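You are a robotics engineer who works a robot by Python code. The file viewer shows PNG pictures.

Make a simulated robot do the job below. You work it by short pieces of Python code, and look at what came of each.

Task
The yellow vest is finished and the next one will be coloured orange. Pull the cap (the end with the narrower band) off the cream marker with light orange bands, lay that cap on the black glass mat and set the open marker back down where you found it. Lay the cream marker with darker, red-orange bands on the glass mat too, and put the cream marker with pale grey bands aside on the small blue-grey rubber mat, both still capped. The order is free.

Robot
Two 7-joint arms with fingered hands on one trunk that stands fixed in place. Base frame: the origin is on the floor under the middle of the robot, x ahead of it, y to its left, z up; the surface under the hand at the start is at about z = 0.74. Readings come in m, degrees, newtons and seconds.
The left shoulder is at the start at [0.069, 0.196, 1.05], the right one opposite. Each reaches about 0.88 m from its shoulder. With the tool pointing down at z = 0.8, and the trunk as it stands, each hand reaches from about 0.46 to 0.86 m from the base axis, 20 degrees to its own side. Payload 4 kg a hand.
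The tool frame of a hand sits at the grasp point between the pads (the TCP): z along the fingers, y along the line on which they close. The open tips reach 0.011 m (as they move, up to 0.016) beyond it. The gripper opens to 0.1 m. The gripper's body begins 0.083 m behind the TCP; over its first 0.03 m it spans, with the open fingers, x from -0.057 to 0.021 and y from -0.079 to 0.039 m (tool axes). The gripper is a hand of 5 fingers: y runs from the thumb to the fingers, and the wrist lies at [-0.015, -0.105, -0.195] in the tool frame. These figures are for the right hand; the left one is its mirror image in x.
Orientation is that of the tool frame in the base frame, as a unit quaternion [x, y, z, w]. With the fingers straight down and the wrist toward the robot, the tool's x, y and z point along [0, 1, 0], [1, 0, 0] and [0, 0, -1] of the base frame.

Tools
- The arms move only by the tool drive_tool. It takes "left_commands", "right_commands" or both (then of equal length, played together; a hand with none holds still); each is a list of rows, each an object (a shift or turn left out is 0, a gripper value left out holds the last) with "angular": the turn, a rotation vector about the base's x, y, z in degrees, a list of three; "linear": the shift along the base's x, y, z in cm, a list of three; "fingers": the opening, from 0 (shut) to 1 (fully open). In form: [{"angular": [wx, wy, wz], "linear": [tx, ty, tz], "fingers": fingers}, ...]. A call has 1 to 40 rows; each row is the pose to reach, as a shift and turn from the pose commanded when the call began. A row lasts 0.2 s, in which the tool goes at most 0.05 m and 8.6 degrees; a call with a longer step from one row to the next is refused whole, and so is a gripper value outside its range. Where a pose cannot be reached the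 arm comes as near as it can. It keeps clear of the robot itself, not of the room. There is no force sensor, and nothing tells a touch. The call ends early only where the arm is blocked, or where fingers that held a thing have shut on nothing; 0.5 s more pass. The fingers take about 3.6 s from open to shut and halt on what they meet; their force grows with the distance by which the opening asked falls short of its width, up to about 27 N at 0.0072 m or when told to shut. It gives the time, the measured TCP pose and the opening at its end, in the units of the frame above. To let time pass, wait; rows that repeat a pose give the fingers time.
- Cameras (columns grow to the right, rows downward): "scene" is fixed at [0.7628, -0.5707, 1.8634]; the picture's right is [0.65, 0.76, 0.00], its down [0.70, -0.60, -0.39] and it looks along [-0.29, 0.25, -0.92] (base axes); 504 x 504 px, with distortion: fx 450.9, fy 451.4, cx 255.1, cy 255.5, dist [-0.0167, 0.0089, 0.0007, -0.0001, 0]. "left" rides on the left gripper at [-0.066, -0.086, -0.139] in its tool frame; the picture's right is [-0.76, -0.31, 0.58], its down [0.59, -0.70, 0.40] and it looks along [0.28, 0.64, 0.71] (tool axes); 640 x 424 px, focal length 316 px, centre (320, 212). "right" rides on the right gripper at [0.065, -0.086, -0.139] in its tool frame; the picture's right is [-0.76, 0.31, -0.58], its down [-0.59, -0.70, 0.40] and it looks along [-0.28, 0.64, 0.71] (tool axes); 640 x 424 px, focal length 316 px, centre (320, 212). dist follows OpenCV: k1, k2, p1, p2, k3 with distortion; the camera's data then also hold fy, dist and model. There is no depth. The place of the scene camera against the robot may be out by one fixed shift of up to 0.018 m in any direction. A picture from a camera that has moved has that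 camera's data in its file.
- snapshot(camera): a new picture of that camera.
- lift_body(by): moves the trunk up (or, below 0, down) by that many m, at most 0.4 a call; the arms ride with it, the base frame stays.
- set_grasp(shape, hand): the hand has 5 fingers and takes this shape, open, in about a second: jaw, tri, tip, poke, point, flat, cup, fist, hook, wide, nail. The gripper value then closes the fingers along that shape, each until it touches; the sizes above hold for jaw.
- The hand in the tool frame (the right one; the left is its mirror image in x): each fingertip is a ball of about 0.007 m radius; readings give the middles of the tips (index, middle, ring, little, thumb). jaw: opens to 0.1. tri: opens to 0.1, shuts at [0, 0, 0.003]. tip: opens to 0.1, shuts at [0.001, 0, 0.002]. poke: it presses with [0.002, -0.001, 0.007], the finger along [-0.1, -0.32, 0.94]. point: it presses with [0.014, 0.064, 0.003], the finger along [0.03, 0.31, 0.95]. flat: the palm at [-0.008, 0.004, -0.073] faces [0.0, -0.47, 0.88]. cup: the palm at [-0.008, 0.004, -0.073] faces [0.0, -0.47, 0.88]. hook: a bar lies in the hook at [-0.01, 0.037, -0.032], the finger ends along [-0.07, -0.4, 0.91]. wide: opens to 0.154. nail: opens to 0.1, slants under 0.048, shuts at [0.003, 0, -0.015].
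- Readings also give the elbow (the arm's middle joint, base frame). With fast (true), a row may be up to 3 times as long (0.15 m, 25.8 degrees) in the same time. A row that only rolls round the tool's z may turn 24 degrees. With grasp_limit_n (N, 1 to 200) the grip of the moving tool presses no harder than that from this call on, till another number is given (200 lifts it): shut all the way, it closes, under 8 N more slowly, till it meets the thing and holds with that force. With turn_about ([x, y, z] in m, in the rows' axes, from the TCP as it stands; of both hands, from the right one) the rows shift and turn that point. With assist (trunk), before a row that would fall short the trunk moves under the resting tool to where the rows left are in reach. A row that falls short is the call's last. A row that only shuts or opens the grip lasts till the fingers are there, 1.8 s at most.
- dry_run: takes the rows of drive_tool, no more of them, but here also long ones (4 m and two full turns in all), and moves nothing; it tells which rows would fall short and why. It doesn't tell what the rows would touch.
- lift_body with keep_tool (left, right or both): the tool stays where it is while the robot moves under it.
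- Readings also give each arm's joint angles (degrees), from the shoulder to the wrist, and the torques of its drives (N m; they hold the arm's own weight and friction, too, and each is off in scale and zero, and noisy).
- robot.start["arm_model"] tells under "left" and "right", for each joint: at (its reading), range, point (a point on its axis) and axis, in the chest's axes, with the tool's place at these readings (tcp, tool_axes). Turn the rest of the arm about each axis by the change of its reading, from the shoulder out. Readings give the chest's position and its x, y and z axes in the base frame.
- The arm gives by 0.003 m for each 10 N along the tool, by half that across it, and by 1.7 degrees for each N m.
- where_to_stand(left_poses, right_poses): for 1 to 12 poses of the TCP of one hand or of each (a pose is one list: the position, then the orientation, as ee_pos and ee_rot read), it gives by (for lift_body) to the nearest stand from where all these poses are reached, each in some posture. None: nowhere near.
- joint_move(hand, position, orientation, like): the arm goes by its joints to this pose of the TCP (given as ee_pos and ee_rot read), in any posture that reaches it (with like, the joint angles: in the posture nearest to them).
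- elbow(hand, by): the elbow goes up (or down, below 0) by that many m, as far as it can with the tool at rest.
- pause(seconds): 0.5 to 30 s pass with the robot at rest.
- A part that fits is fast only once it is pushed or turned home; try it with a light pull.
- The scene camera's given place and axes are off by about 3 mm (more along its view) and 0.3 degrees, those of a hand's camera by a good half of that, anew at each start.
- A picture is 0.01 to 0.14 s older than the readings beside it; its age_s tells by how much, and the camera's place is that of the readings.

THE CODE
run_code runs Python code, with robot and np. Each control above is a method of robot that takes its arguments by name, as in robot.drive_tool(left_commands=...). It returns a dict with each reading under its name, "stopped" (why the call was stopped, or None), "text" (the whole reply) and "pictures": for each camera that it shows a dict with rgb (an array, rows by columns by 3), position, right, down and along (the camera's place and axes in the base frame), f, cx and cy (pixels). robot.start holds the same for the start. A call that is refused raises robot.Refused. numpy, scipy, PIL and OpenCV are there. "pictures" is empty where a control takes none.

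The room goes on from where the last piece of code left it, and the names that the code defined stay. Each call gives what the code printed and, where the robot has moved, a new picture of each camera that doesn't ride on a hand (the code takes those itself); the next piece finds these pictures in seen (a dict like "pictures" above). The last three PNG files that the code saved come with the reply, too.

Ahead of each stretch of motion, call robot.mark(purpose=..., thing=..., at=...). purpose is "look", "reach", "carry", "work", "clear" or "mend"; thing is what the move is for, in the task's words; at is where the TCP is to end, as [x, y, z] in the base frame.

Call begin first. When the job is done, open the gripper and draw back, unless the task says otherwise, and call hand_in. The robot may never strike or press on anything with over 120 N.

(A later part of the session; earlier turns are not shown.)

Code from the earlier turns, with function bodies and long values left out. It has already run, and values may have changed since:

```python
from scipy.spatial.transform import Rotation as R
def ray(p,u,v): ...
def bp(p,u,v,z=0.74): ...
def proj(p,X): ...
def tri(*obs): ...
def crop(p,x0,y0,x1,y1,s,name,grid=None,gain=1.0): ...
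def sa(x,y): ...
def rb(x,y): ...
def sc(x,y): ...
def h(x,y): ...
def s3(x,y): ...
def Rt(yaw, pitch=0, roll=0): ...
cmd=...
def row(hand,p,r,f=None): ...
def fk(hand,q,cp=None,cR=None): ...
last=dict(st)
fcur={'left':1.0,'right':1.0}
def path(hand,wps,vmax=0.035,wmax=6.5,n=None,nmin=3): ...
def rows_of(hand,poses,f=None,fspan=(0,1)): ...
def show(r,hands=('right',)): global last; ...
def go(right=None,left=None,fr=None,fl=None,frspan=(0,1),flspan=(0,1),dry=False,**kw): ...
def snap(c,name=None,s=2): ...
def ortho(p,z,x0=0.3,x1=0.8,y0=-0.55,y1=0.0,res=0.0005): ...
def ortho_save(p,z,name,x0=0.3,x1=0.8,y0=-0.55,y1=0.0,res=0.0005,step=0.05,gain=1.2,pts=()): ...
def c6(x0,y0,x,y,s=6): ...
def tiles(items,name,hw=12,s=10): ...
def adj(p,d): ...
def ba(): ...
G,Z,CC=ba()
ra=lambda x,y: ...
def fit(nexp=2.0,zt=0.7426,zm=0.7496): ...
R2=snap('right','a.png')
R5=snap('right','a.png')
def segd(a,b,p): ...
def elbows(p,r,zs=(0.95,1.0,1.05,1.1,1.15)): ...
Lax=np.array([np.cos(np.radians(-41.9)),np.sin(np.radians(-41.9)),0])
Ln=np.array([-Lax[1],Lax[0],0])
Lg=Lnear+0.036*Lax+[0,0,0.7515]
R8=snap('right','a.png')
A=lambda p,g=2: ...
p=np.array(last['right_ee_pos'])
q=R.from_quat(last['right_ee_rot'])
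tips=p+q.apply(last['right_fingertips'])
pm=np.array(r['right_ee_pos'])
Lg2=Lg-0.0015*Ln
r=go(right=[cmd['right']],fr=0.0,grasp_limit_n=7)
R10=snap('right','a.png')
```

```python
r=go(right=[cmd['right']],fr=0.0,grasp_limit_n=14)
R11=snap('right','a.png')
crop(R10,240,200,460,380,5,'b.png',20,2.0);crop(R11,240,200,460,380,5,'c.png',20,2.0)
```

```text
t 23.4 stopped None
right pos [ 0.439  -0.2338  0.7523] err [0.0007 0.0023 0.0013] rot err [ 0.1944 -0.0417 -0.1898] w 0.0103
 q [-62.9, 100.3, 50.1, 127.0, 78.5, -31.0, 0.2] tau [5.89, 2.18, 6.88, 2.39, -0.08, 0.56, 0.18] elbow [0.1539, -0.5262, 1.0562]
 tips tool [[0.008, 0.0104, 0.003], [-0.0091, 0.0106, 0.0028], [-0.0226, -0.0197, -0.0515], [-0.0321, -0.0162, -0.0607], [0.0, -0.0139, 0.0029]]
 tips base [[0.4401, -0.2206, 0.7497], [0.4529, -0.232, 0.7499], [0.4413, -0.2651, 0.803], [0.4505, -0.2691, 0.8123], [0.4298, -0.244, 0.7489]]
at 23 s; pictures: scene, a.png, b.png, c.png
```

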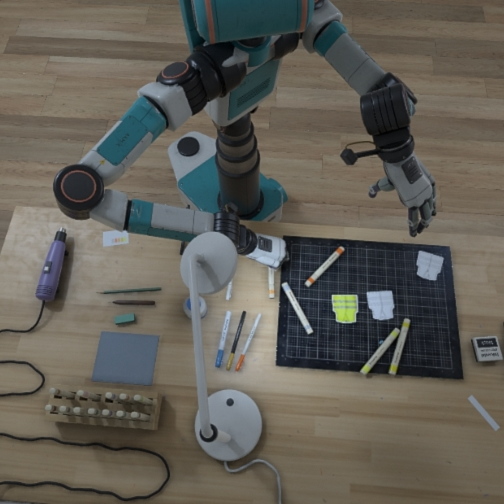

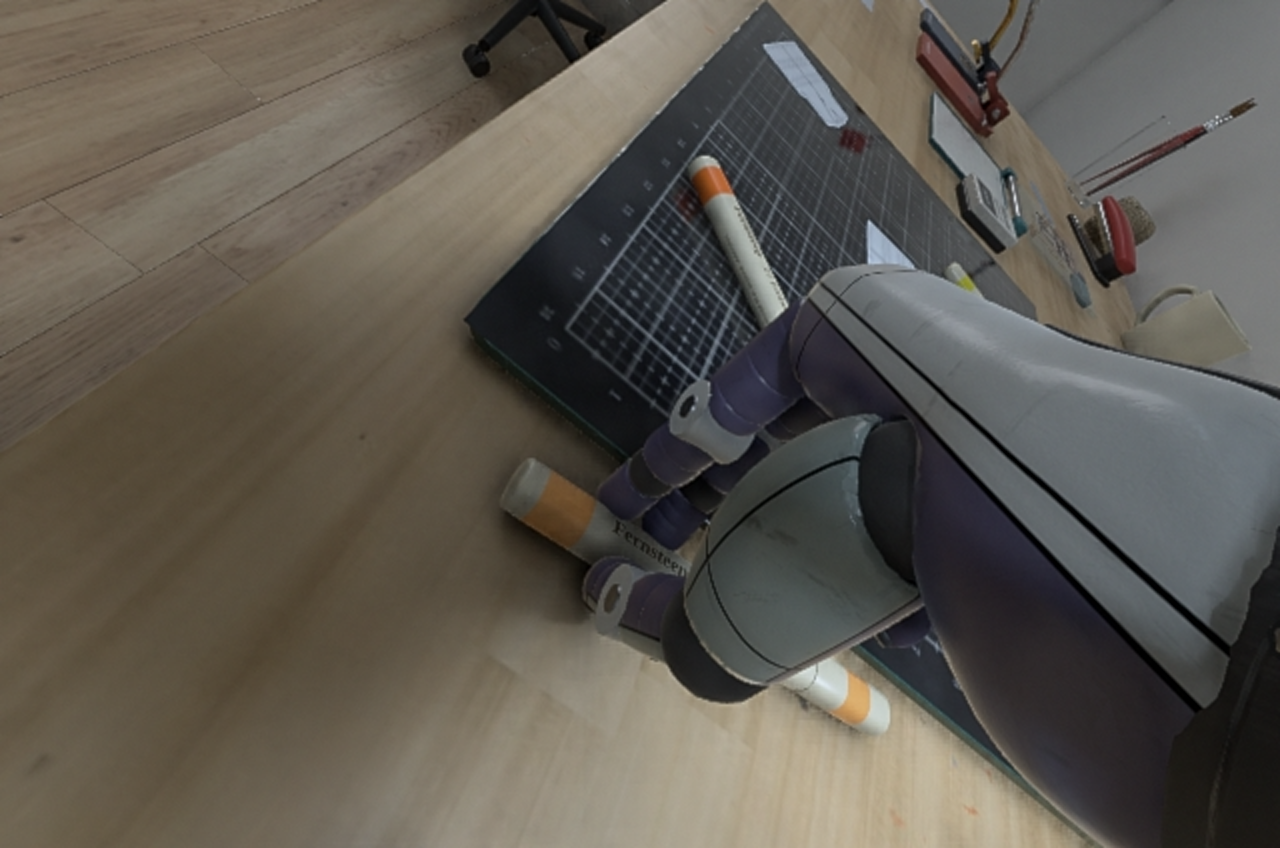

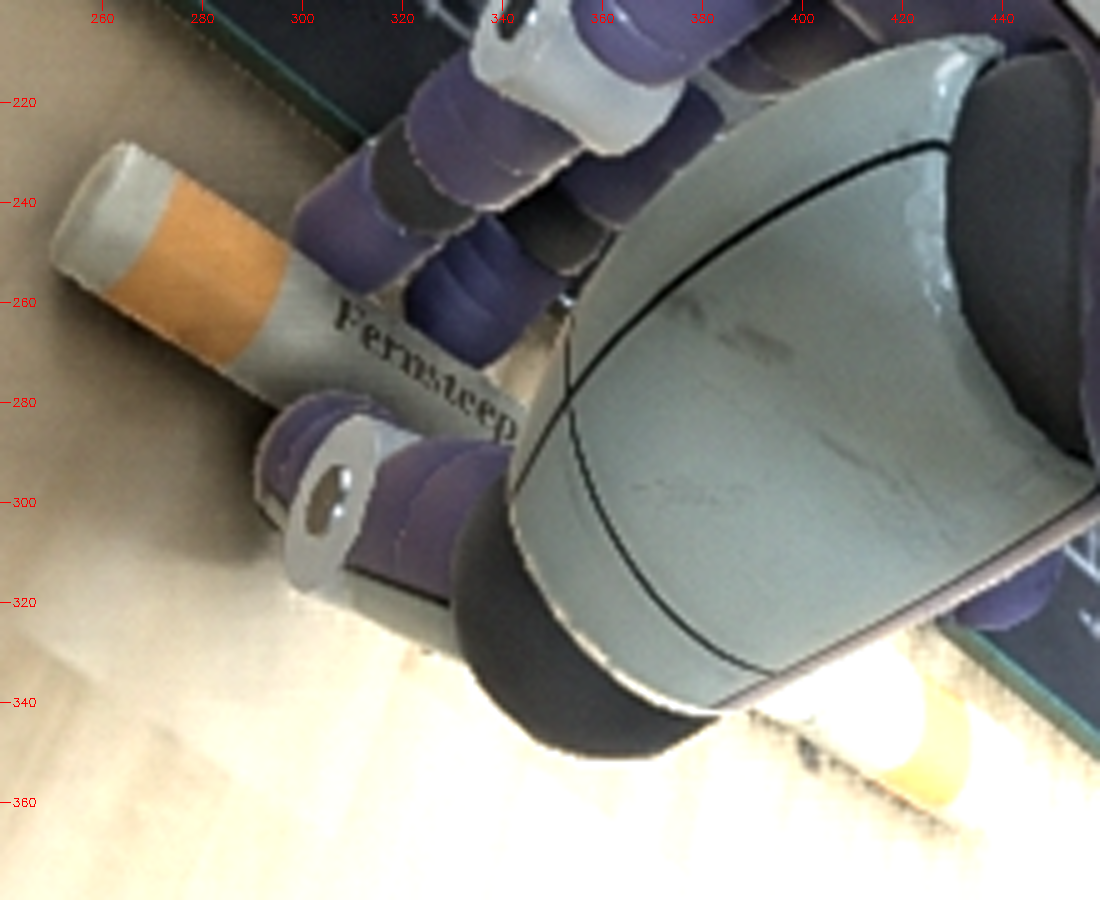

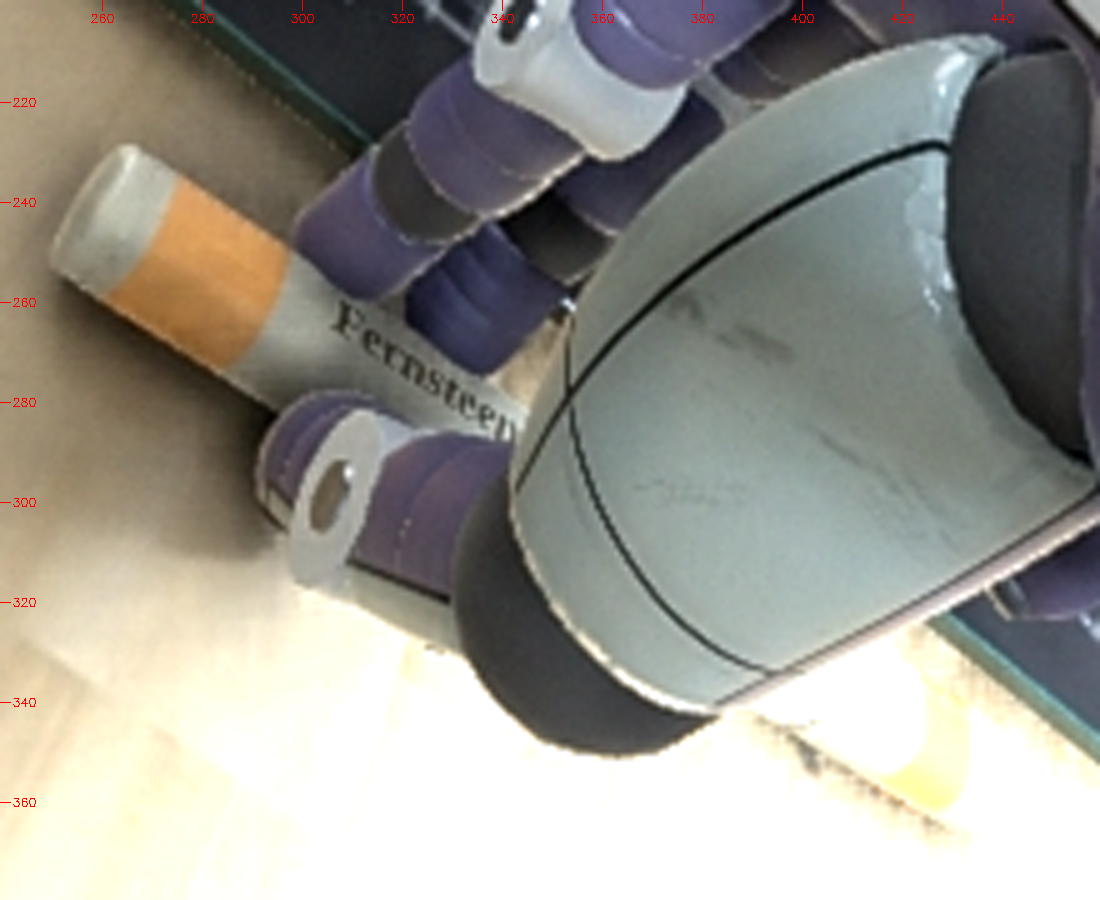

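```python
PR=np.array([0.435,-0.205,0.795]);RR=Rt(90,-2)
PL=PR+[0.092,0,-0.002];RL=Rt(-90)
robot.mark(purpose='reach',thing='cap of the cream marker with light orange bands',at=PL.tolist())
r=robot.set_grasp(shape='tri',hand='left'); show(r,('right','left'))
Lgrip=(np.array(r['right_ee_pos']),cmd['right'])
pl=path('left',[([0.575,-0.165,0.915],Rt(-58)),(PL+[0.012,0,0.03],RL)])
p0,r0=cmd['right']
pr=path('right',[(p0+[0,0,0.033],r0),(PR,RR)],vmax=0.01,n=len(pl))
print(len(pl));print([np.round(p[0],3).tolist() for p in pr])
go(right=pr,left=pl,fl=0.3,flspan=(0,0.8),dry=True)
R12=snap('right');crop(R12,240,200,460,380,5,'c.png',20,2.0)
```

```text
t 24.3 stopped None
right pos [ 0.4389 -0.2338  0.7523] err [0.0006 0.0023 0.0013] rot err [ 0.298  -0.0857  0.0659] w 0.0098
 q [-62.9, 100.2, 50.1, 127.0, 78.5, -30.9, 0.1] tau [5.43, 2.72, 6.81, 1.92, -0.18, 0.36, 0.11] elbow [0.1563, -0.5319, 1.0575]
 tips tool [[0.008, 0.0104, 0.003], [-0.0091, 0.0106, 0.0028], [-0.023, -0.02, -0.0539], [-0.0321, -0.0169, -0.0639], [0.0, -0.0139, 0.0029]]
 tips base [[0.4399, -0.2206, 0.7497], [0.4528, -0.2319, 0.7499], [0.4414, -0.2657, 0.8053], [0.45, -0.2698, 0.8154], [0.4297, -0.2441, 0.7488]]
left pos [ 0.6196 -0.0782  1.0731] err [-0.0002  0.0004  0.0001] rot err [0. 0. 0.] w 0.0996
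 q [95.7, -5.6, -41.3, 75.3, 29.9, -115.3, 46.8] tau [20.81, -0.77, 4.8, 2.43, -0.54, 0.62, -0.06] elbow [0.41, 0.1438, 1.0466]
 tips tool [[-0.0092, 0.0549, -0.0001], [0.0084, 0.0572, 0.0038], [0.0249, -0.0156, -0.0372], [0.0361, -0.0126, -0.0396], [-0.0001, -0.0573, 0.0035]]
 tips base [[0.6745, -0.0874, 1.0732], [0.6768, -0.0698, 1.0693], [0.604, -0.0533, 1.1103], [0.607, -0.0421, 1.1127], [0.5623, -0.0783, 1.0696]]
15
[[0.438, -0.236, 0.754], [0.438, -0.236, 0.76], [0.438, -0.236, 0.769], [0.438, -0.236, 0.777], [0.438, -0.236, 0.783], [0.438, -0.236, 0.785], [0.438, -0.235, 0.787], [0.438, -0.233, 0.789], [0.438, -0.229, 0.791], [0.437, -0.226, 0.792], [0.437, -0.221, 0.794], [0.436, -0.216, 0.794], [0.436, -0.211, 0.795], [0.435, -0.207, 0.795], [0.435, -0.205, 0.795]]
DRY: every row is in reach
left fingertips at the last pose, as now bent (base frame): [[0.53, -0.26, 0.823], [0.548, -0.262, 0.819], [0.563, -0.189, 0.86], [0.574, -0.192, 0.863], [0.538, -0.147, 0.82]]
right fingertips at the last pose, as now bent (base frame): [[0.427, -0.195, 0.793], [0.444, -0.194, 0.793], [0.458, -0.227, 0.849], [0.467, -0.224, 0.858], [0.435, -0.219, 0.792]]
at 24 s; pictures: scene, c.png
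```

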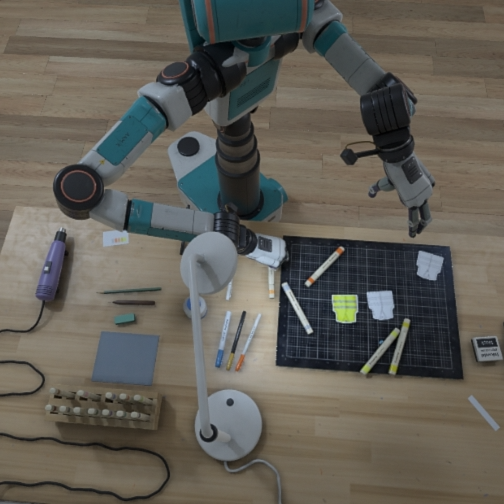

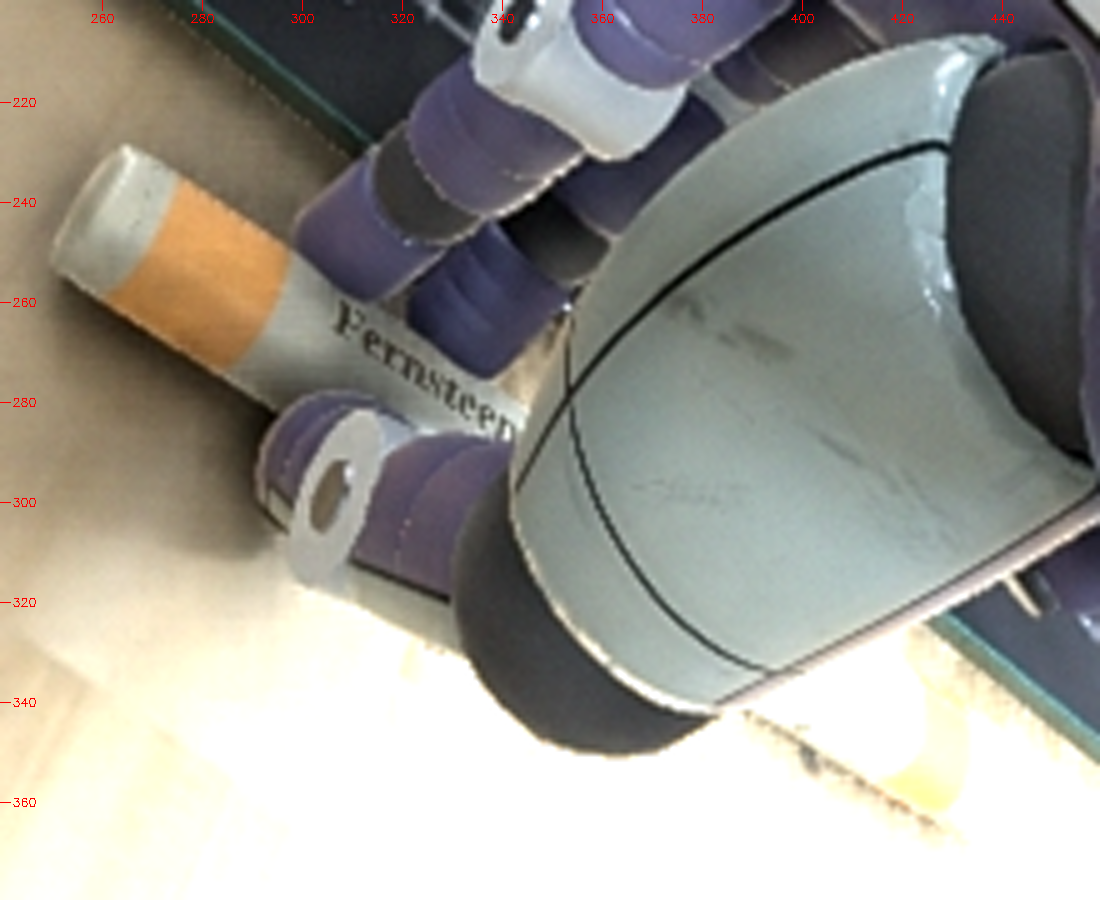

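```python
robot.mark(purpose='carry',thing='cream marker with light orange bands',at=PR.tolist())
p0,r0=cmd['right']
r=go(right=[(p0+[0,0,a],r0) for a in (0.005,0.012,0.020)])
R13=snap('right','a.png');crop(R13,240,200,460,380,5,'c.png',20,1.6)
```

```text
t 25.4 stopped None
right pos [ 0.4388 -0.2371  0.7689] err [ 0.0005 -0.001  -0.0021] rot err [ 0.3424  0.0243 -0.1872] w 0.0092
 q [-55.0, 99.9, 44.7, 127.8, 81.6, -32.4, -1.0] tau [6.41, 5.03, 8.52, 2.62, 0.08, 1.0, 0.11] elbow [0.1498, -0.5301, 1.0652]
 tips tool [[0.008, 0.0104, 0.003], [-0.0099, 0.0099, 0.0027], [-0.023, -0.02, -0.0539], [-0.0321, -0.0169, -0.0639], [0.0, -0.0139, 0.0029]]
 tips base [[0.4399, -0.2239, 0.7663], [0.4528, -0.2363, 0.7665], [0.4412, -0.2691, 0.8219], [0.4498, -0.2732, 0.832], [0.4296, -0.2473, 0.7655]]
at 25 s; pictures: scene, a.png, c.png
```

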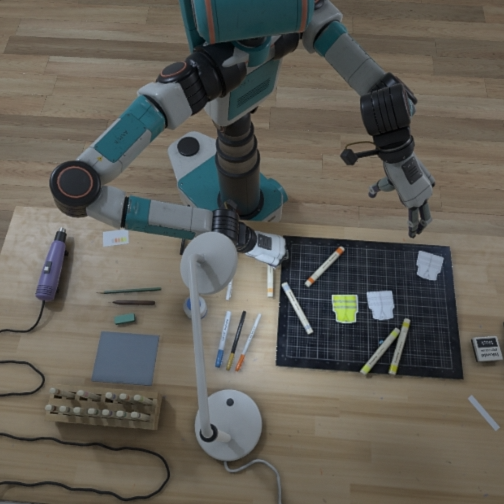

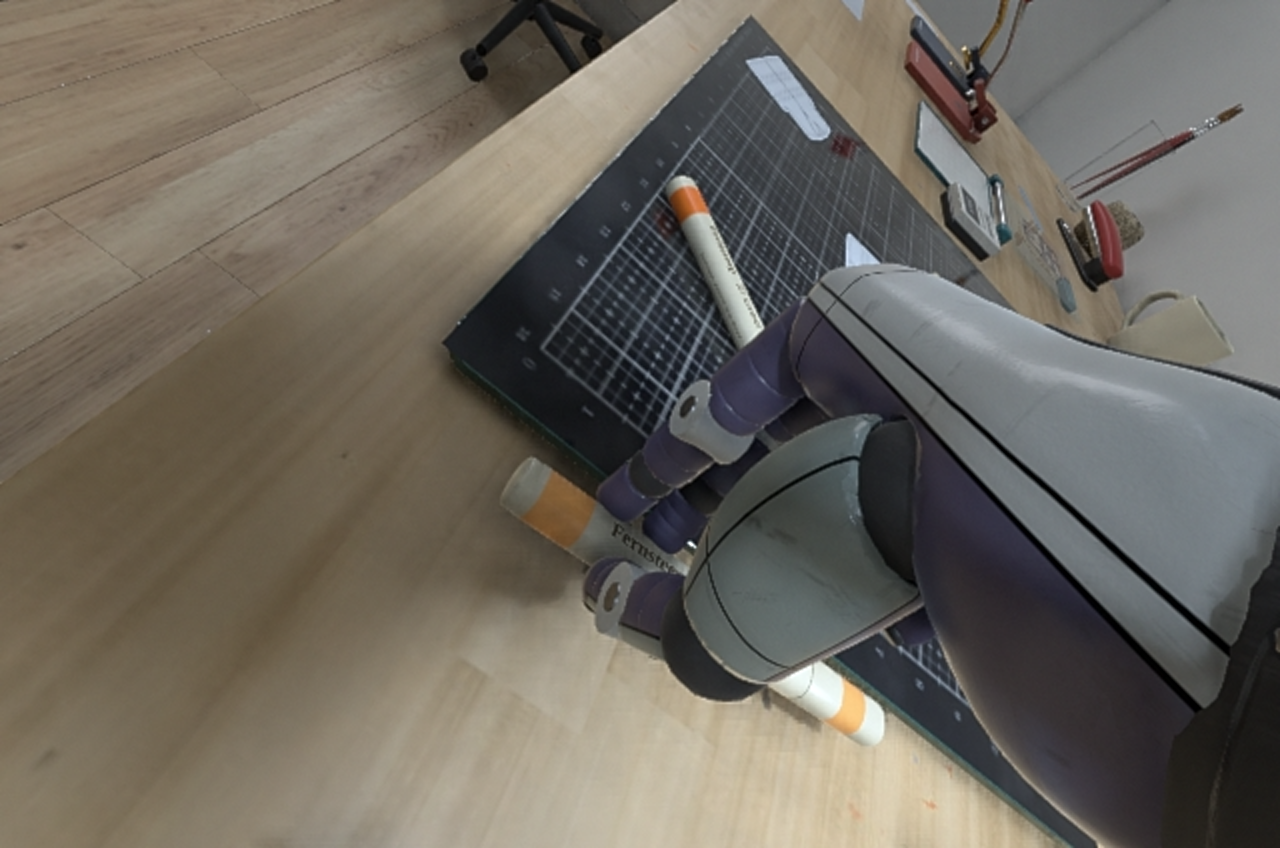

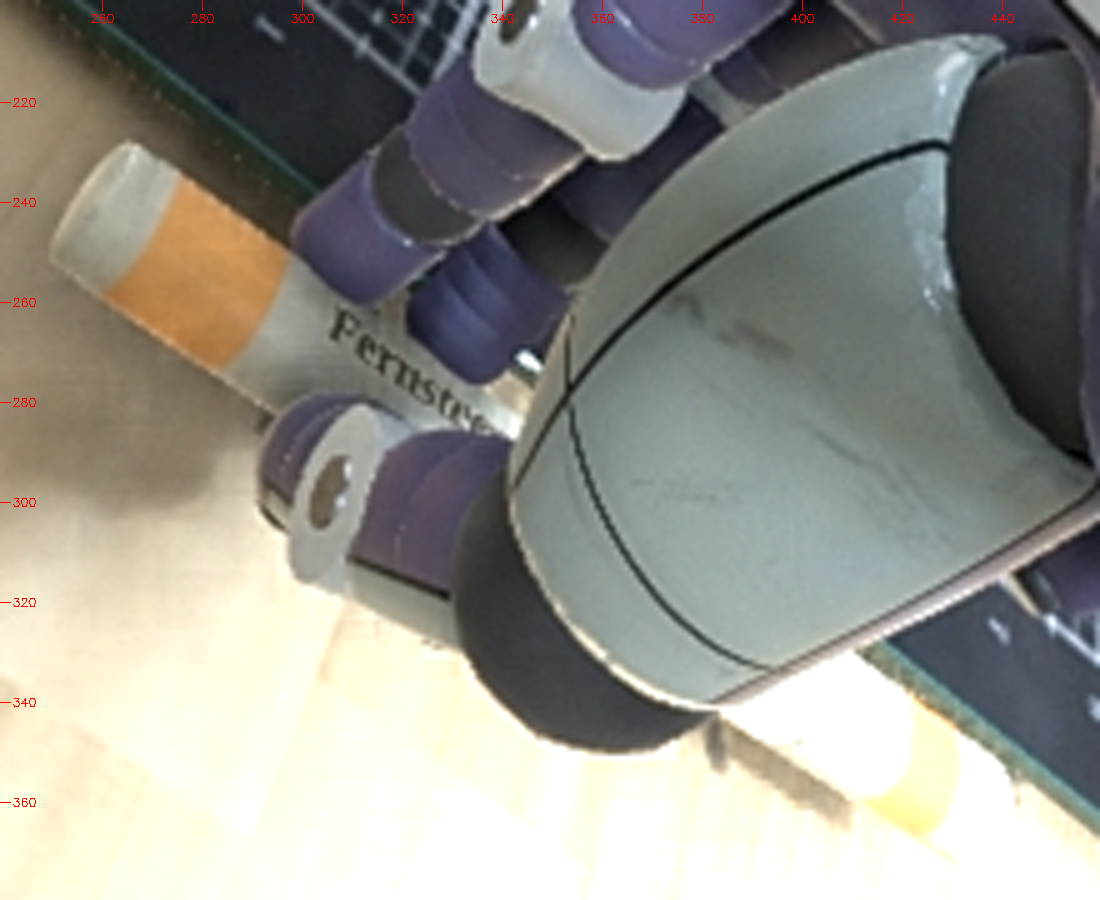

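```python
Lg3=Lg-0.002*Ln; Lg3[2]=0.7505; RLg=Rt(48.1,-0.3)
robot.mark(purpose='mend',thing='cream marker with light orange bands',at=Lg3.tolist())
p0,r0=cmd['right']
pr=[(np.r_[Lg3[:2],0.764],Rt(48.1,-1.4)),(np.r_[Lg3[:2],0.757],Rt(48.1,-0.7)),(np.r_[Lg3[:2],0.7535],RLg)]
pr+=[(np.r_[Lg3[:2],0.753],RLg)]*9+[(np.r_[Lg3[:2],0.752],RLg),(np.r_[Lg3[:2],0.751],RLg),(Lg3,RLg)]
pl=path('left',[([0.58,-0.165,0.915],Rt(-58)),(PL+[0.016,0,0.034],RL)],n=15)
rr=[row('right',p,q,0.0 if i<3 else 0.21) for i,(p,q) in enumerate(pr)]
ll=rows_of('left',pl,0.3,(0,0.75))
d=robot.dry_run(right_commands=rr,left_commands=ll);print(d['text'])
if 'every row is in reach' in d['text']:
    r=robot.drive_tool(right_commands=rr,left_commands=ll)
    cmd['right']=pr[-1];cmd['left']=pl[-1];fcur['right']=0.21;fcur['left']=0.3
    show(r,('right','left'))
    R14=snap('right','a.png');L1=snap('left','b.png')
```

```text
every row is in reach
left fingertips at the last pose, as now bent (base frame): [[0.534, -0.26, 0.827], [0.552, -0.262, 0.823], [0.565, -0.188, 0.868], [0.576, -0.189, 0.875], [0.542, -0.147, 0.824]]
right fingertips at the last pose, as now bent (base frame): [[0.439, -0.223, 0.748], [0.452, -0.235, 0.748], [0.441, -0.267, 0.805], [0.45, -0.271, 0.814], [0.428, -0.247, 0.748]]
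t 28.9 stopped None
right pos [ 0.4373 -0.2354  0.7529] err [-0.0007  0.001   0.0024] rot err [-0.1164  0.1592  0.0637] w 0.021
 q [-50.7, 104.3, 36.2, 126.8, 78.9, -28.9, 2.8] tau [5.61, 5.66, 6.9, 2.66, 0.07, 0.51, 0.01] elbow [0.1707, -0.5236, 1.0821]
 tips tool [[0.0088, 0.0181, 0.004], [-0.008, 0.0177, 0.0035], [-0.0244, -0.0172, -0.0416], [-0.0328, -0.0165, -0.049], [-0.0002, -0.0193, 0.0027]]
 tips base [[0.4428, -0.216, 0.7489], [0.4551, -0.2275, 0.7494], [0.444, -0.2646, 0.7945], [0.4507, -0.2697, 0.8018], [0.4246, -0.2499, 0.7502]]
left pos [ 0.5426 -0.2057  0.8266] err [-0.0004 -0.0007 -0.0004] rot err [ 0.  0. -0.] w 0.0305
 q [78.4, -1.6, -62.4, 71.3, 76.2, -74.4, -26.9] tau [19.8, -2.88, 7.33, 3.42, 0.14, 0.78, -0.04] elbow [0.3927, 0.1591, 0.9395]
 tips tool [[-0.0092, 0.0218, 0.0045], [0.0092, 0.0216, 0.0029], [0.0238, -0.0158, -0.0407], [0.0331, -0.0159, -0.0489], [0.0003, -0.0229, 0.0032]]
 tips base [[0.5334, -0.2275, 0.8221], [0.5518, -0.2273, 0.8237], [0.5664, -0.1899, 0.8673], [0.5757, -0.1898, 0.8755], [0.5429, -0.1828, 0.8234]]
at 29 s; pictures: scene, a.png, b.png
```

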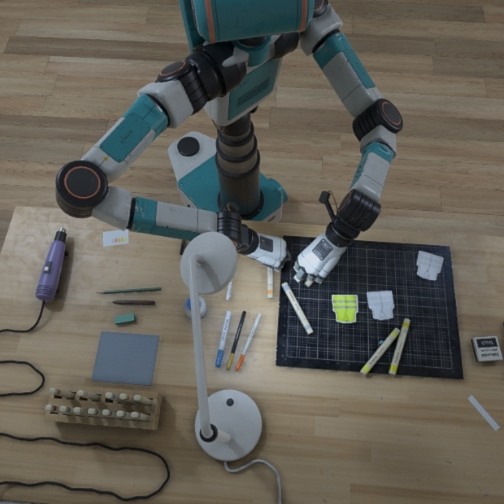

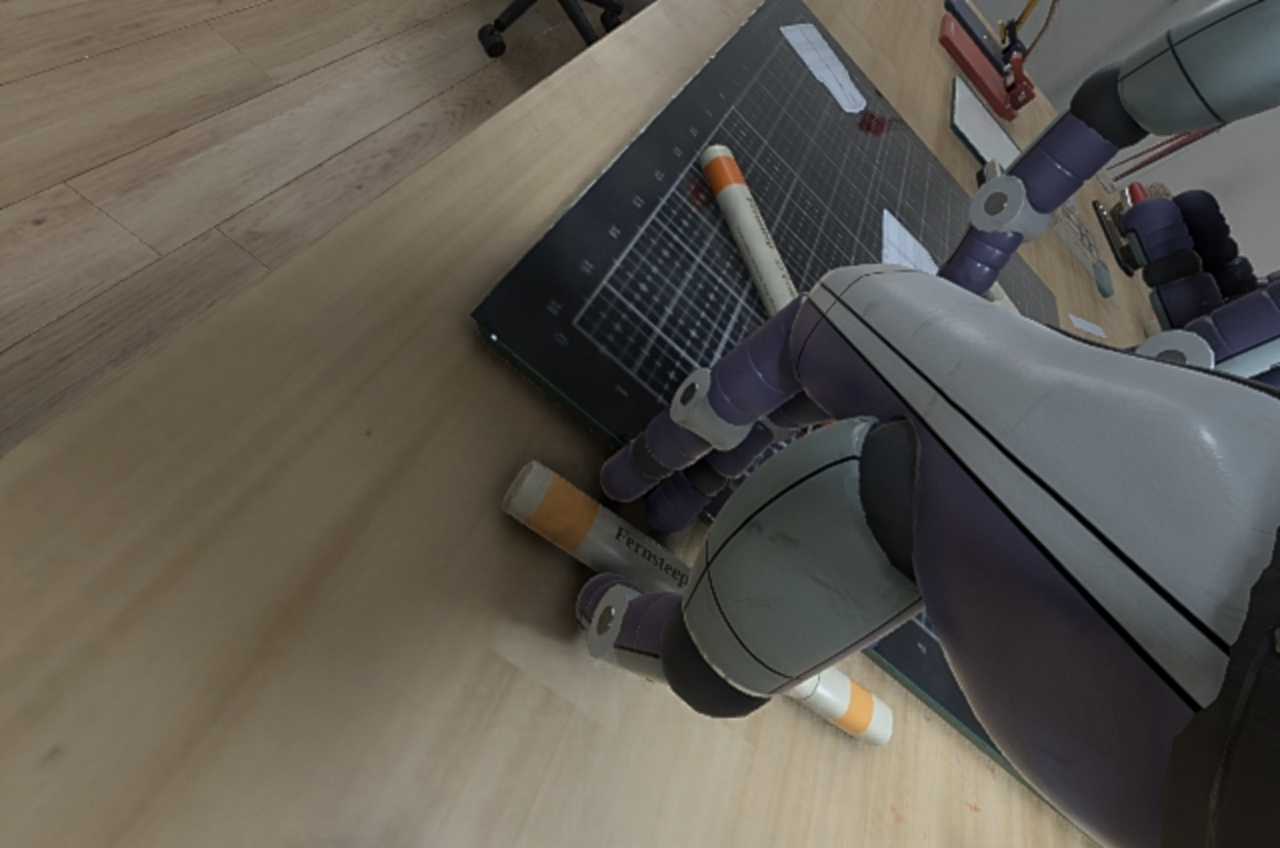

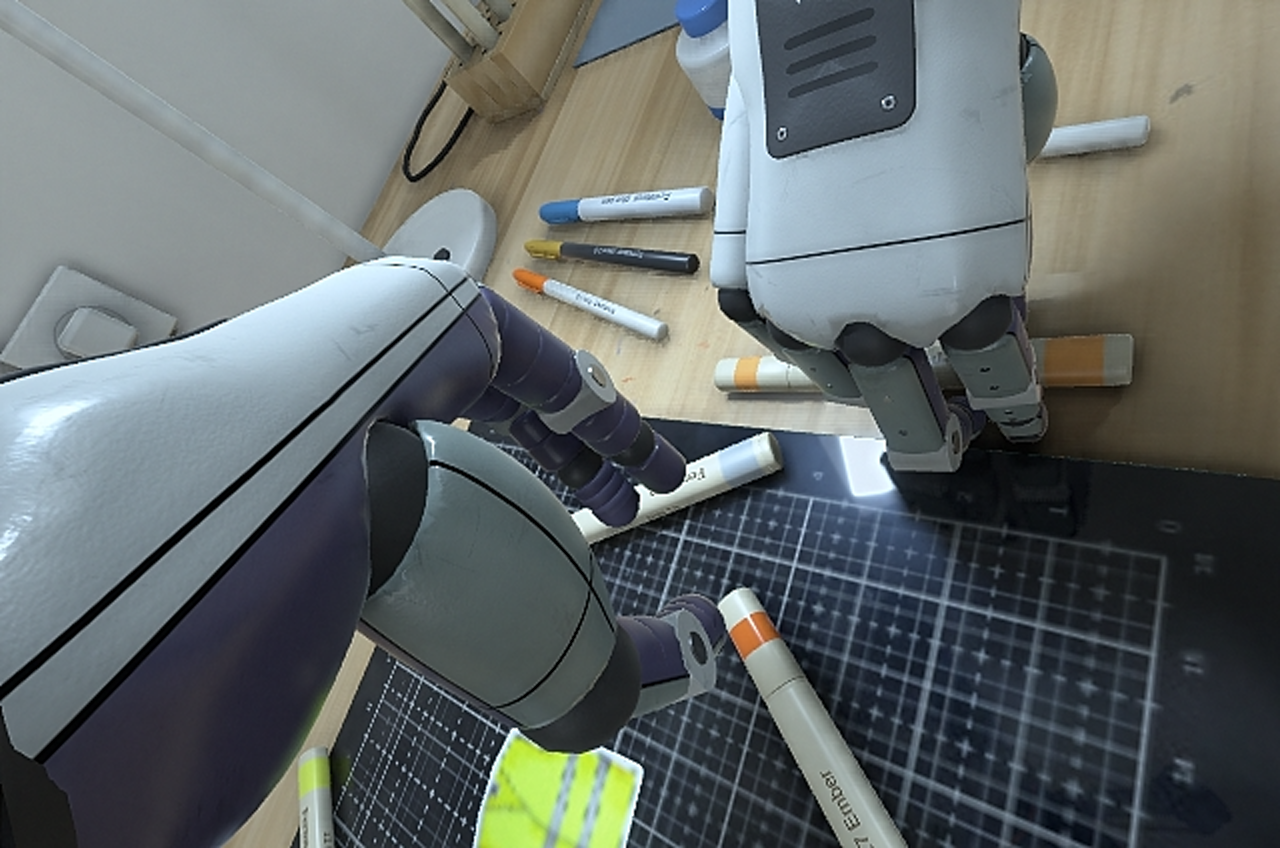

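```python
p0,r0=cmd['right']
r=go(right=[(p0+[0,0,-0.0008],r0)]*2,fr=0.0,frspan=(0,0.5),grasp_limit_n=5)
R15=snap('right');L2=snap('left')
crop(R15,240,200,460,380,5,'a.png',20,1.5);crop(L2,340,140,590,260,5,'b.png',20,1.1)
```

```text
t 30.6 stopped None
right pos [ 0.4369 -0.2356  0.7534] err [-0.0011  0.0008  0.0037] rot err [0.0316 0.2253 0.0641] w 0.0088
 q [-49.4, 104.7, 34.5, 126.7, 78.9, -28.2, 2.9] tau [5.12, 4.96, 6.23, 2.23, -0.18, 0.6, 0.15] elbow [0.1727, -0.5256, 1.0836]
 tips tool [[0.0079, 0.0084, 0.0029], [-0.0089, 0.0096, 0.004], [-0.0229, -0.0186, -0.0488], [-0.0308, -0.0172, -0.0573], [-0.0001, -0.0156, 0.003]]
 tips base [[0.4366, -0.2241, 0.7506], [0.4499, -0.2344, 0.7494], [0.4416, -0.2649, 0.8021], [0.4484, -0.2692, 0.8105], [0.4266, -0.2473, 0.7504]]
at 31 s; pictures: scene, a.png, b.png
```

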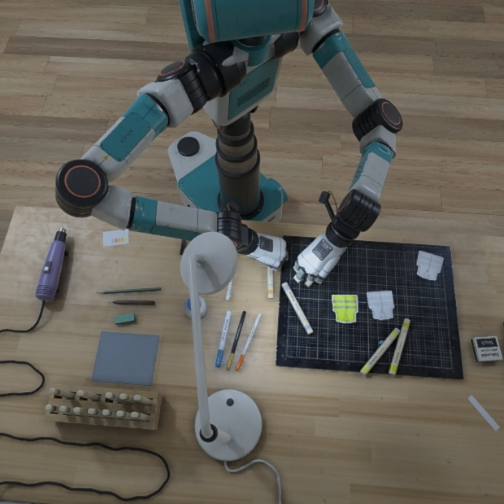

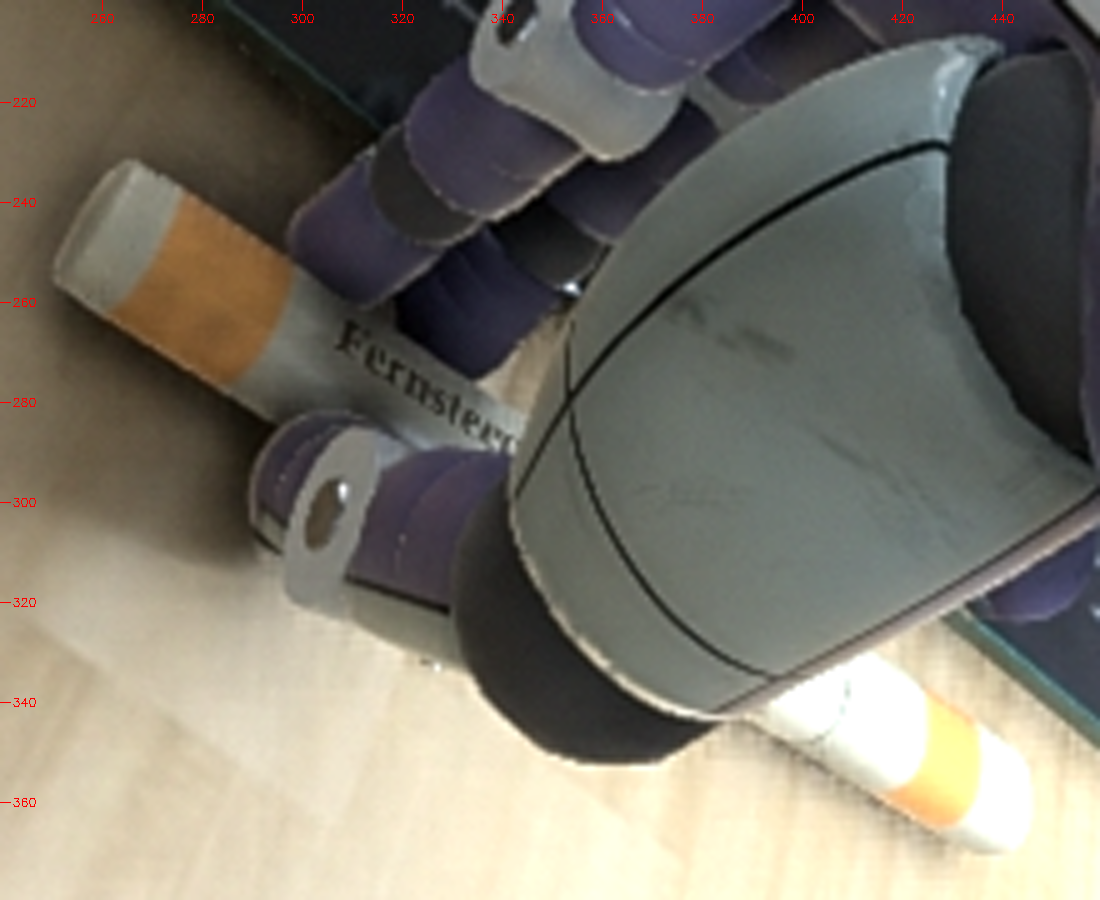

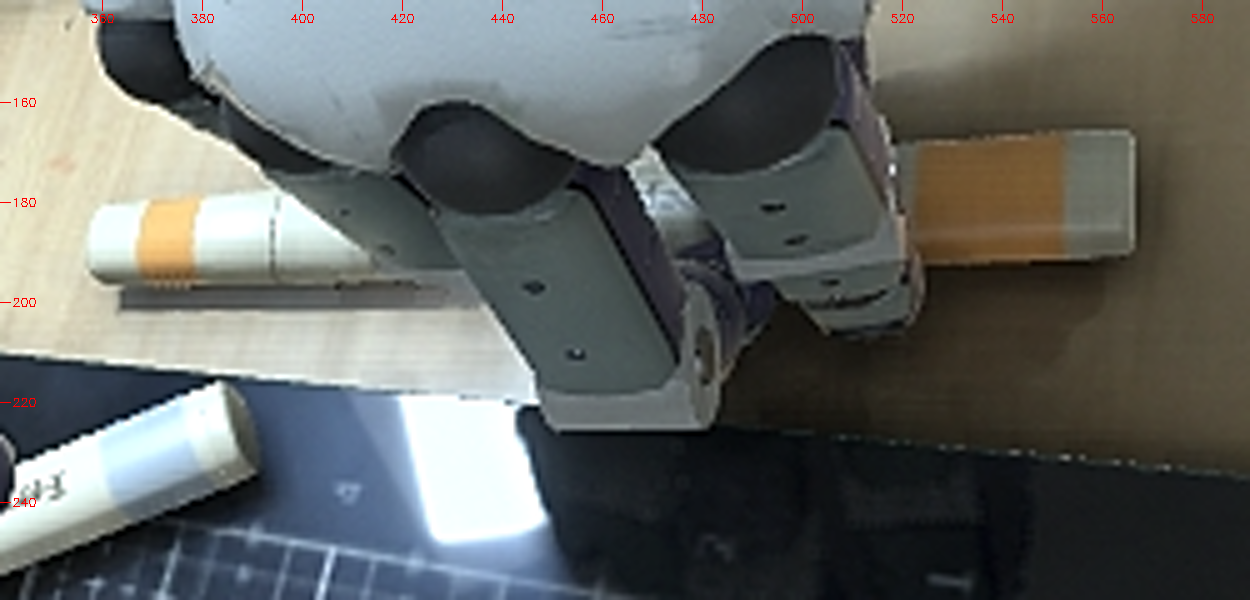

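```python
def axis_fit(views):
    # views: list of (cam,[upper1,upper2],[lower1,lower2]) -> bisector planes -> line
    N=[];D=[];info=[]
    for p,up,lo in views:
        o=p['position']
        n1=np.cross(ray(p,*up[0])[1],ray(p,*up[1])[1]);n1/=np.linalg.norm(n1)
        n2=np.cross(ray(p,*lo[0])[1],ray(p,*lo[1])[1]);n2/=np.linalg.norm(n2)
        n=n1+n2;n/=np.linalg.norm(n);N.append(n);D.append(n@o);info.append((o,n1))
    ax=np.cross(N[0],N[1]);ax/=np.linalg.norm(ax)
    c=np.linalg.lstsq(np.array(N),np.array(D),rcond=None)[0]
    return c,ax,info
a5=lambda x,y:c6(240,200,x,y,5); b5=lambda x,y:c6(340,140,x,y,5)
for nm,(cr,cl) in {'adj':(A(R15),A(L2,1)),'raw':(R15,L2)}.items():
    c,ax,info=axis_fit([(cr,[a5(185,190),a5(975,721)],[a5(110,318),a5(945,828)]),(cl,[b5(1062,133),b5(145,199)],[b5(1062,258),b5(140,283)])])
    p=np.array(last['right_ee_pos']);q=R.from_quat(last['right_ee_rot'])
    if ax@Lax<0: ax=-ax
    c=c+ax*((p-c)@ax)
    print(nm,c,ax,'tool',q.inv().apply(c-p),q.inv().apply(ax),'radii',[abs(n@(c+0.03*ax-o)) for o,n in info])
print(tri((A(R15),*h(929,804)),(A(L2,1),*h(628,380))),tri((A(R14),*h(897,816)),(A(L2,1),*h(628,380))),tri((A(R2),*h(52,675)),(A(L2,1),*h(1181,94))))
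crop(L2,360,205,410,250,20,'a.png',10,1.1)
```

```text
adj [ 0.4354 -0.2374  0.7507] [ 0.7649 -0.6441  0.0087] tool [-0.0001 -0.0024  0.0027] [-0.9995  0.0304 -0.0119] radii [np.float64(0.007235097322230296), np.float64(0.0075699574178668275)]
raw [ 0.4362 -0.2365  0.7525] [ 0.7655 -0.6434  0.0083] tool [-0.     -0.0011  0.0009] [-0.9994  0.0312 -0.0115] radii [np.float64(0.007124188163056028), np.float64(0.007525378829329929)]
(array([ 0.5637, -0.354 ,  0.7329]), [np.float64(0.007436087253202725), np.float64(0.007436087253202494)]) (array([ 0.5653, -0.361 ,  0.7202]), [np.float64(0.01216670171547583), np.float64(0.012166701715475767)]) (array([ 0.3318, -0.2877,  0.7456]), [np.float64(0.0014962683487116841), np.float64(0.001496268348711637)])
at 31 s; pictures: a.png
```

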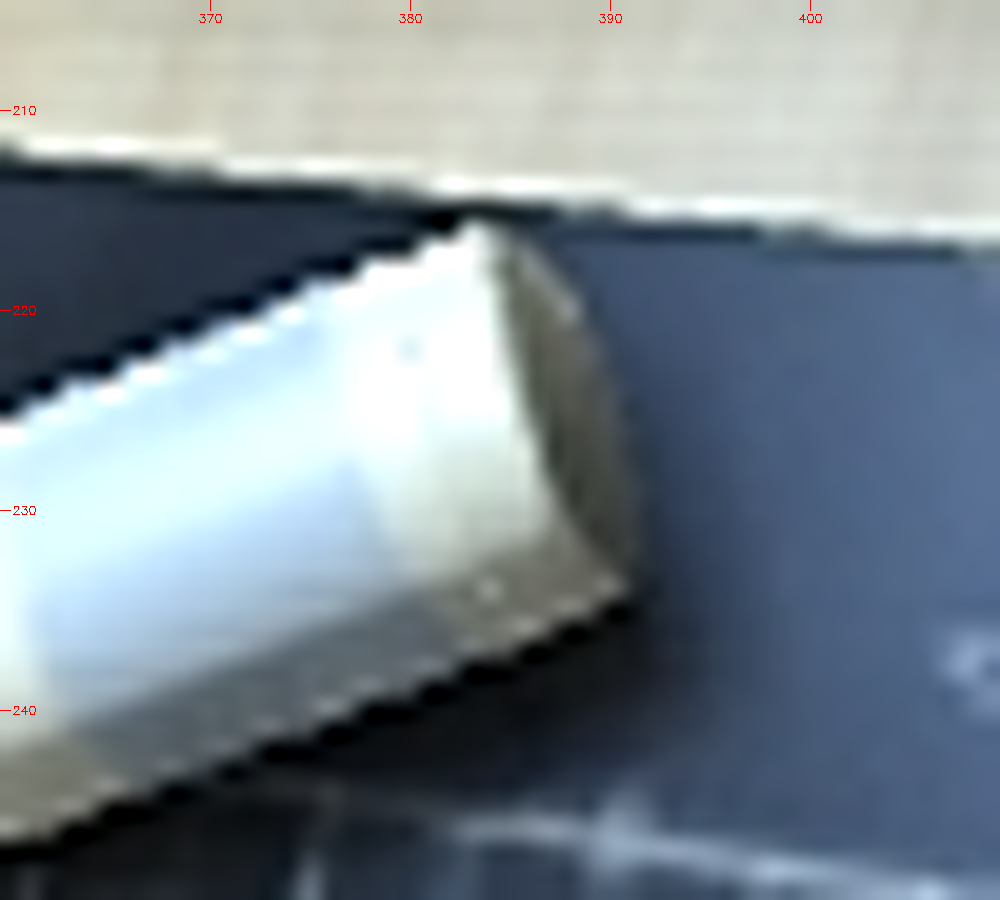

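```python
Lback=(np.array(last['right_ee_pos']),cmd['right'])
PR=np.array([0.437,-0.203,0.793]);RR=Rt(88.5,-0.3)
robot.mark(purpose='carry',thing='cream marker with light orange bands',at=PR.tolist())
p0,r0=cmd['right']
zs=[0.007,0.016,0.026,0.034,0.039,0.042,0.0433,0.0433,0.0433,0.0433]
fr_=[0,0,0.03,0.13,0.29,0.47,0.65,0.82,0.95,1.0]
pr=[(np.r_[p0[:2]+(PR-p0)[:2]*a,p0[2]+z],Rt(48.1+(88.5-48.1)*a,-0.3)) for z,a in zip(zs,fr_)]
r=go(right=pr); show(r,('left',))
R16=snap('right','a.png');L3=snap('left','b.png')
```

```text
t 33.2 stopped None
right pos [ 0.4369 -0.2025  0.7935] err [-0.0001  0.0005  0.0005] rot err [-0.0678  0.2337  0.1256] w 0.0071
 q [-53.6, 114.8, 45.3, 115.9, 127.7, -44.4, -63.7] tau [10.53, 3.26, 8.29, 2.18, 0.47, 0.51, 0.25] elbow [0.2239, -0.5003, 1.1085]
 tips tool [[0.0095, 0.0091, 0.0029], [-0.0089, 0.0096, 0.004], [-0.0238, -0.0188, -0.0528], [-0.0319, -0.0177, -0.0602], [-0.0013, -0.0162, 0.0036]]
 tips base [[0.4276, -0.1932, 0.7907], [0.446, -0.1931, 0.7895], [0.4605, -0.2221, 0.8461], [0.4686, -0.2212, 0.8535], [0.4378, -0.2187, 0.7898]]
t 33.2 stopped None
left pos [ 0.5429 -0.2062  0.8266] err [-0.0001 -0.0012 -0.0004] rot err [0.     0.     0.1146] w 0.0305
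 q [78.1, -1.6, -62.4, 71.0, 76.1, -74.2, -27.1] tau [20.16, -2.87, 8.48, 3.4, 0.13, 0.77, -0.04] elbow [0.3908, 0.1581, 0.9443]
 tips tool [[-0.0092, 0.0218, 0.0045], [0.0092, 0.0216, 0.0029], [0.0238, -0.0158, -0.0407], [0.0331, -0.0159, -0.0489], [0.0003, -0.0229, 0.0032]]
 tips base [[0.5337, -0.228, 0.8221], [0.5521, -0.2278, 0.8237], [0.5667, -0.1904, 0.8673], [0.576, -0.1902, 0.8755], [0.5432, -0.1833, 0.8234]]
at 33 s; pictures: scene, a.png, b.png
```

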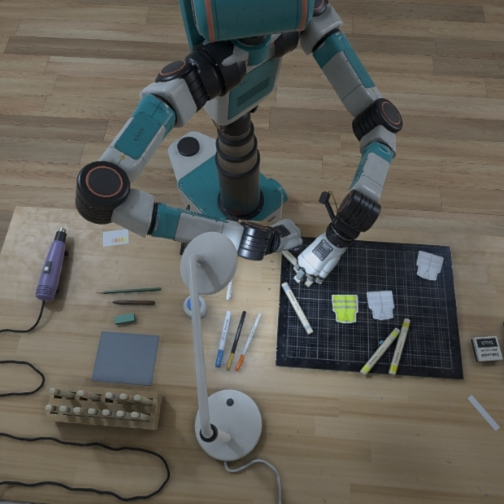

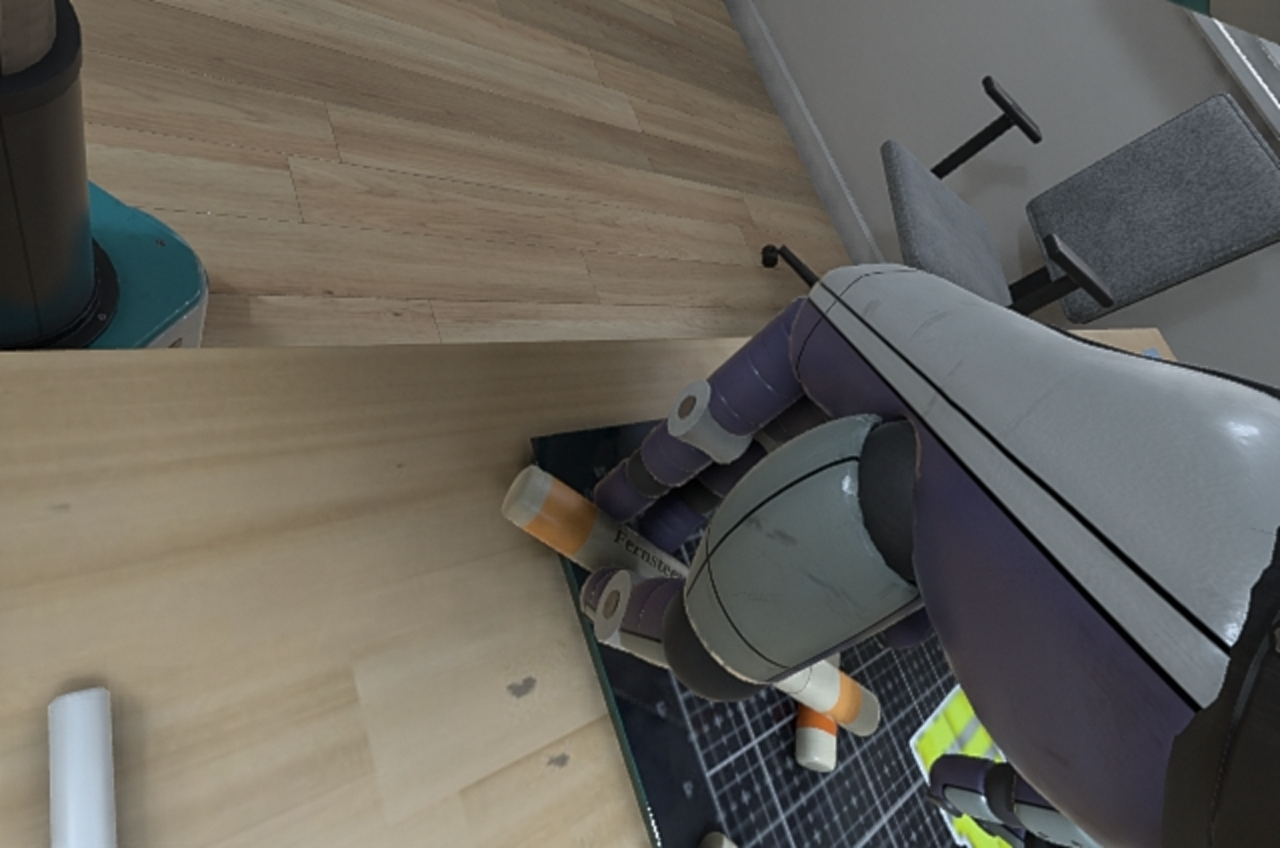

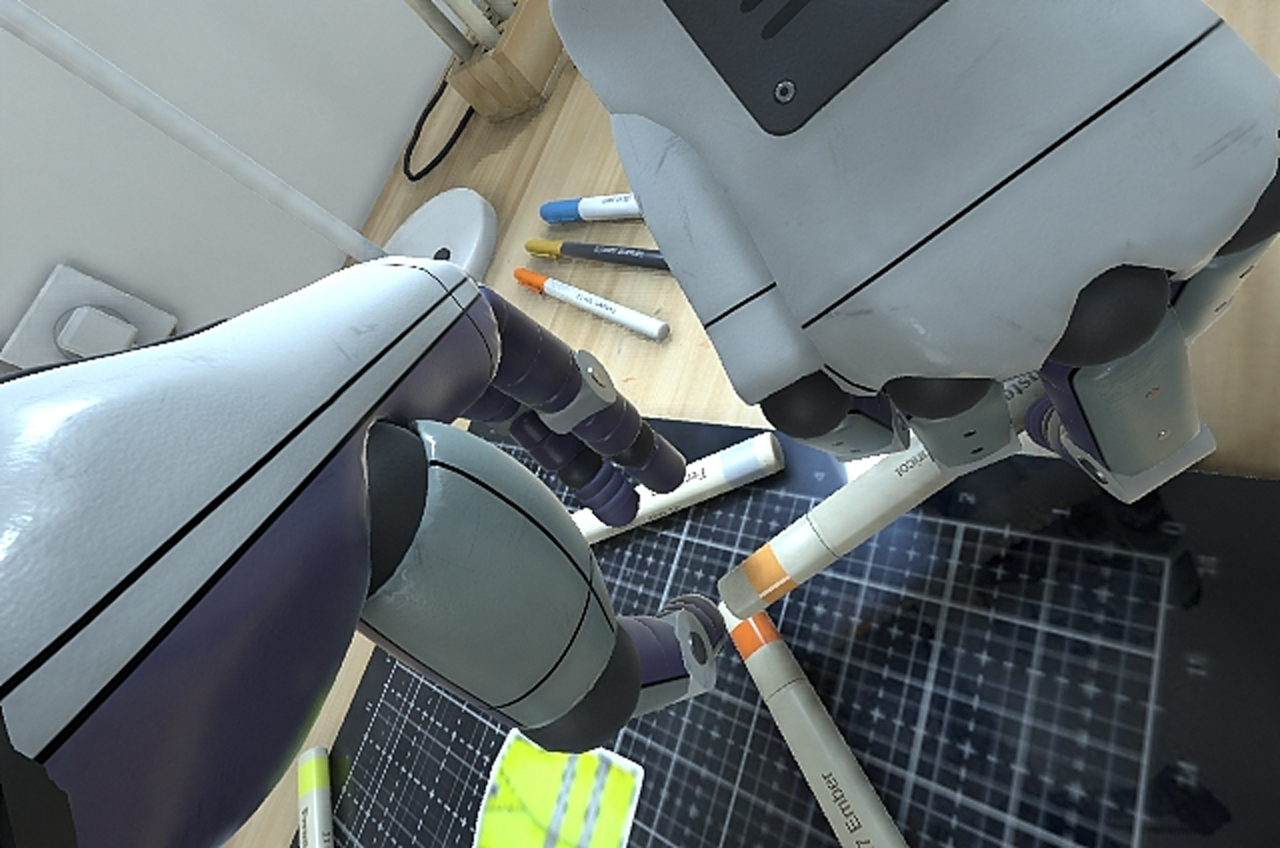

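```python
crop(R16,240,200,460,380,5,'a.png',20,1.2);crop(L3,280,180,520,340,5,'b.png',20,1.1);crop(R16,430,350,550,424,8,'c.png',20,1.8)
pL=np.array(last['left_ee_pos']);qL=R.from_quat(last['left_ee_rot']);tL=pL+qL.apply(last['left_fingertips'])
pR=np.array(last['right_ee_pos']);qR=R.from_quat(last['right_ee_rot']);tR=pR+qR.apply(last['right_fingertips'])
print('left tips in R',proj(A(R16),tL[[0,1,4]]),'in L',proj(A(L3,1),tL[[0,1,4]]));print('right tips in R',proj(A(R16),tR[[0,1,4]]))
```

```text
left tips in R [[474.2467 391.3085]
 [498.1557 404.5475]
 [483.9925 320.0711]] in L [[334.7781 237.5789]
 [309.9144 254.3088]
 [348.8623 314.3014]]
right tips in R [[305.7036 250.0614]
 [329.0471 267.3208]
 [304.5798 299.1678]]
at 33 s; pictures: a.png, b.png, c.png
```

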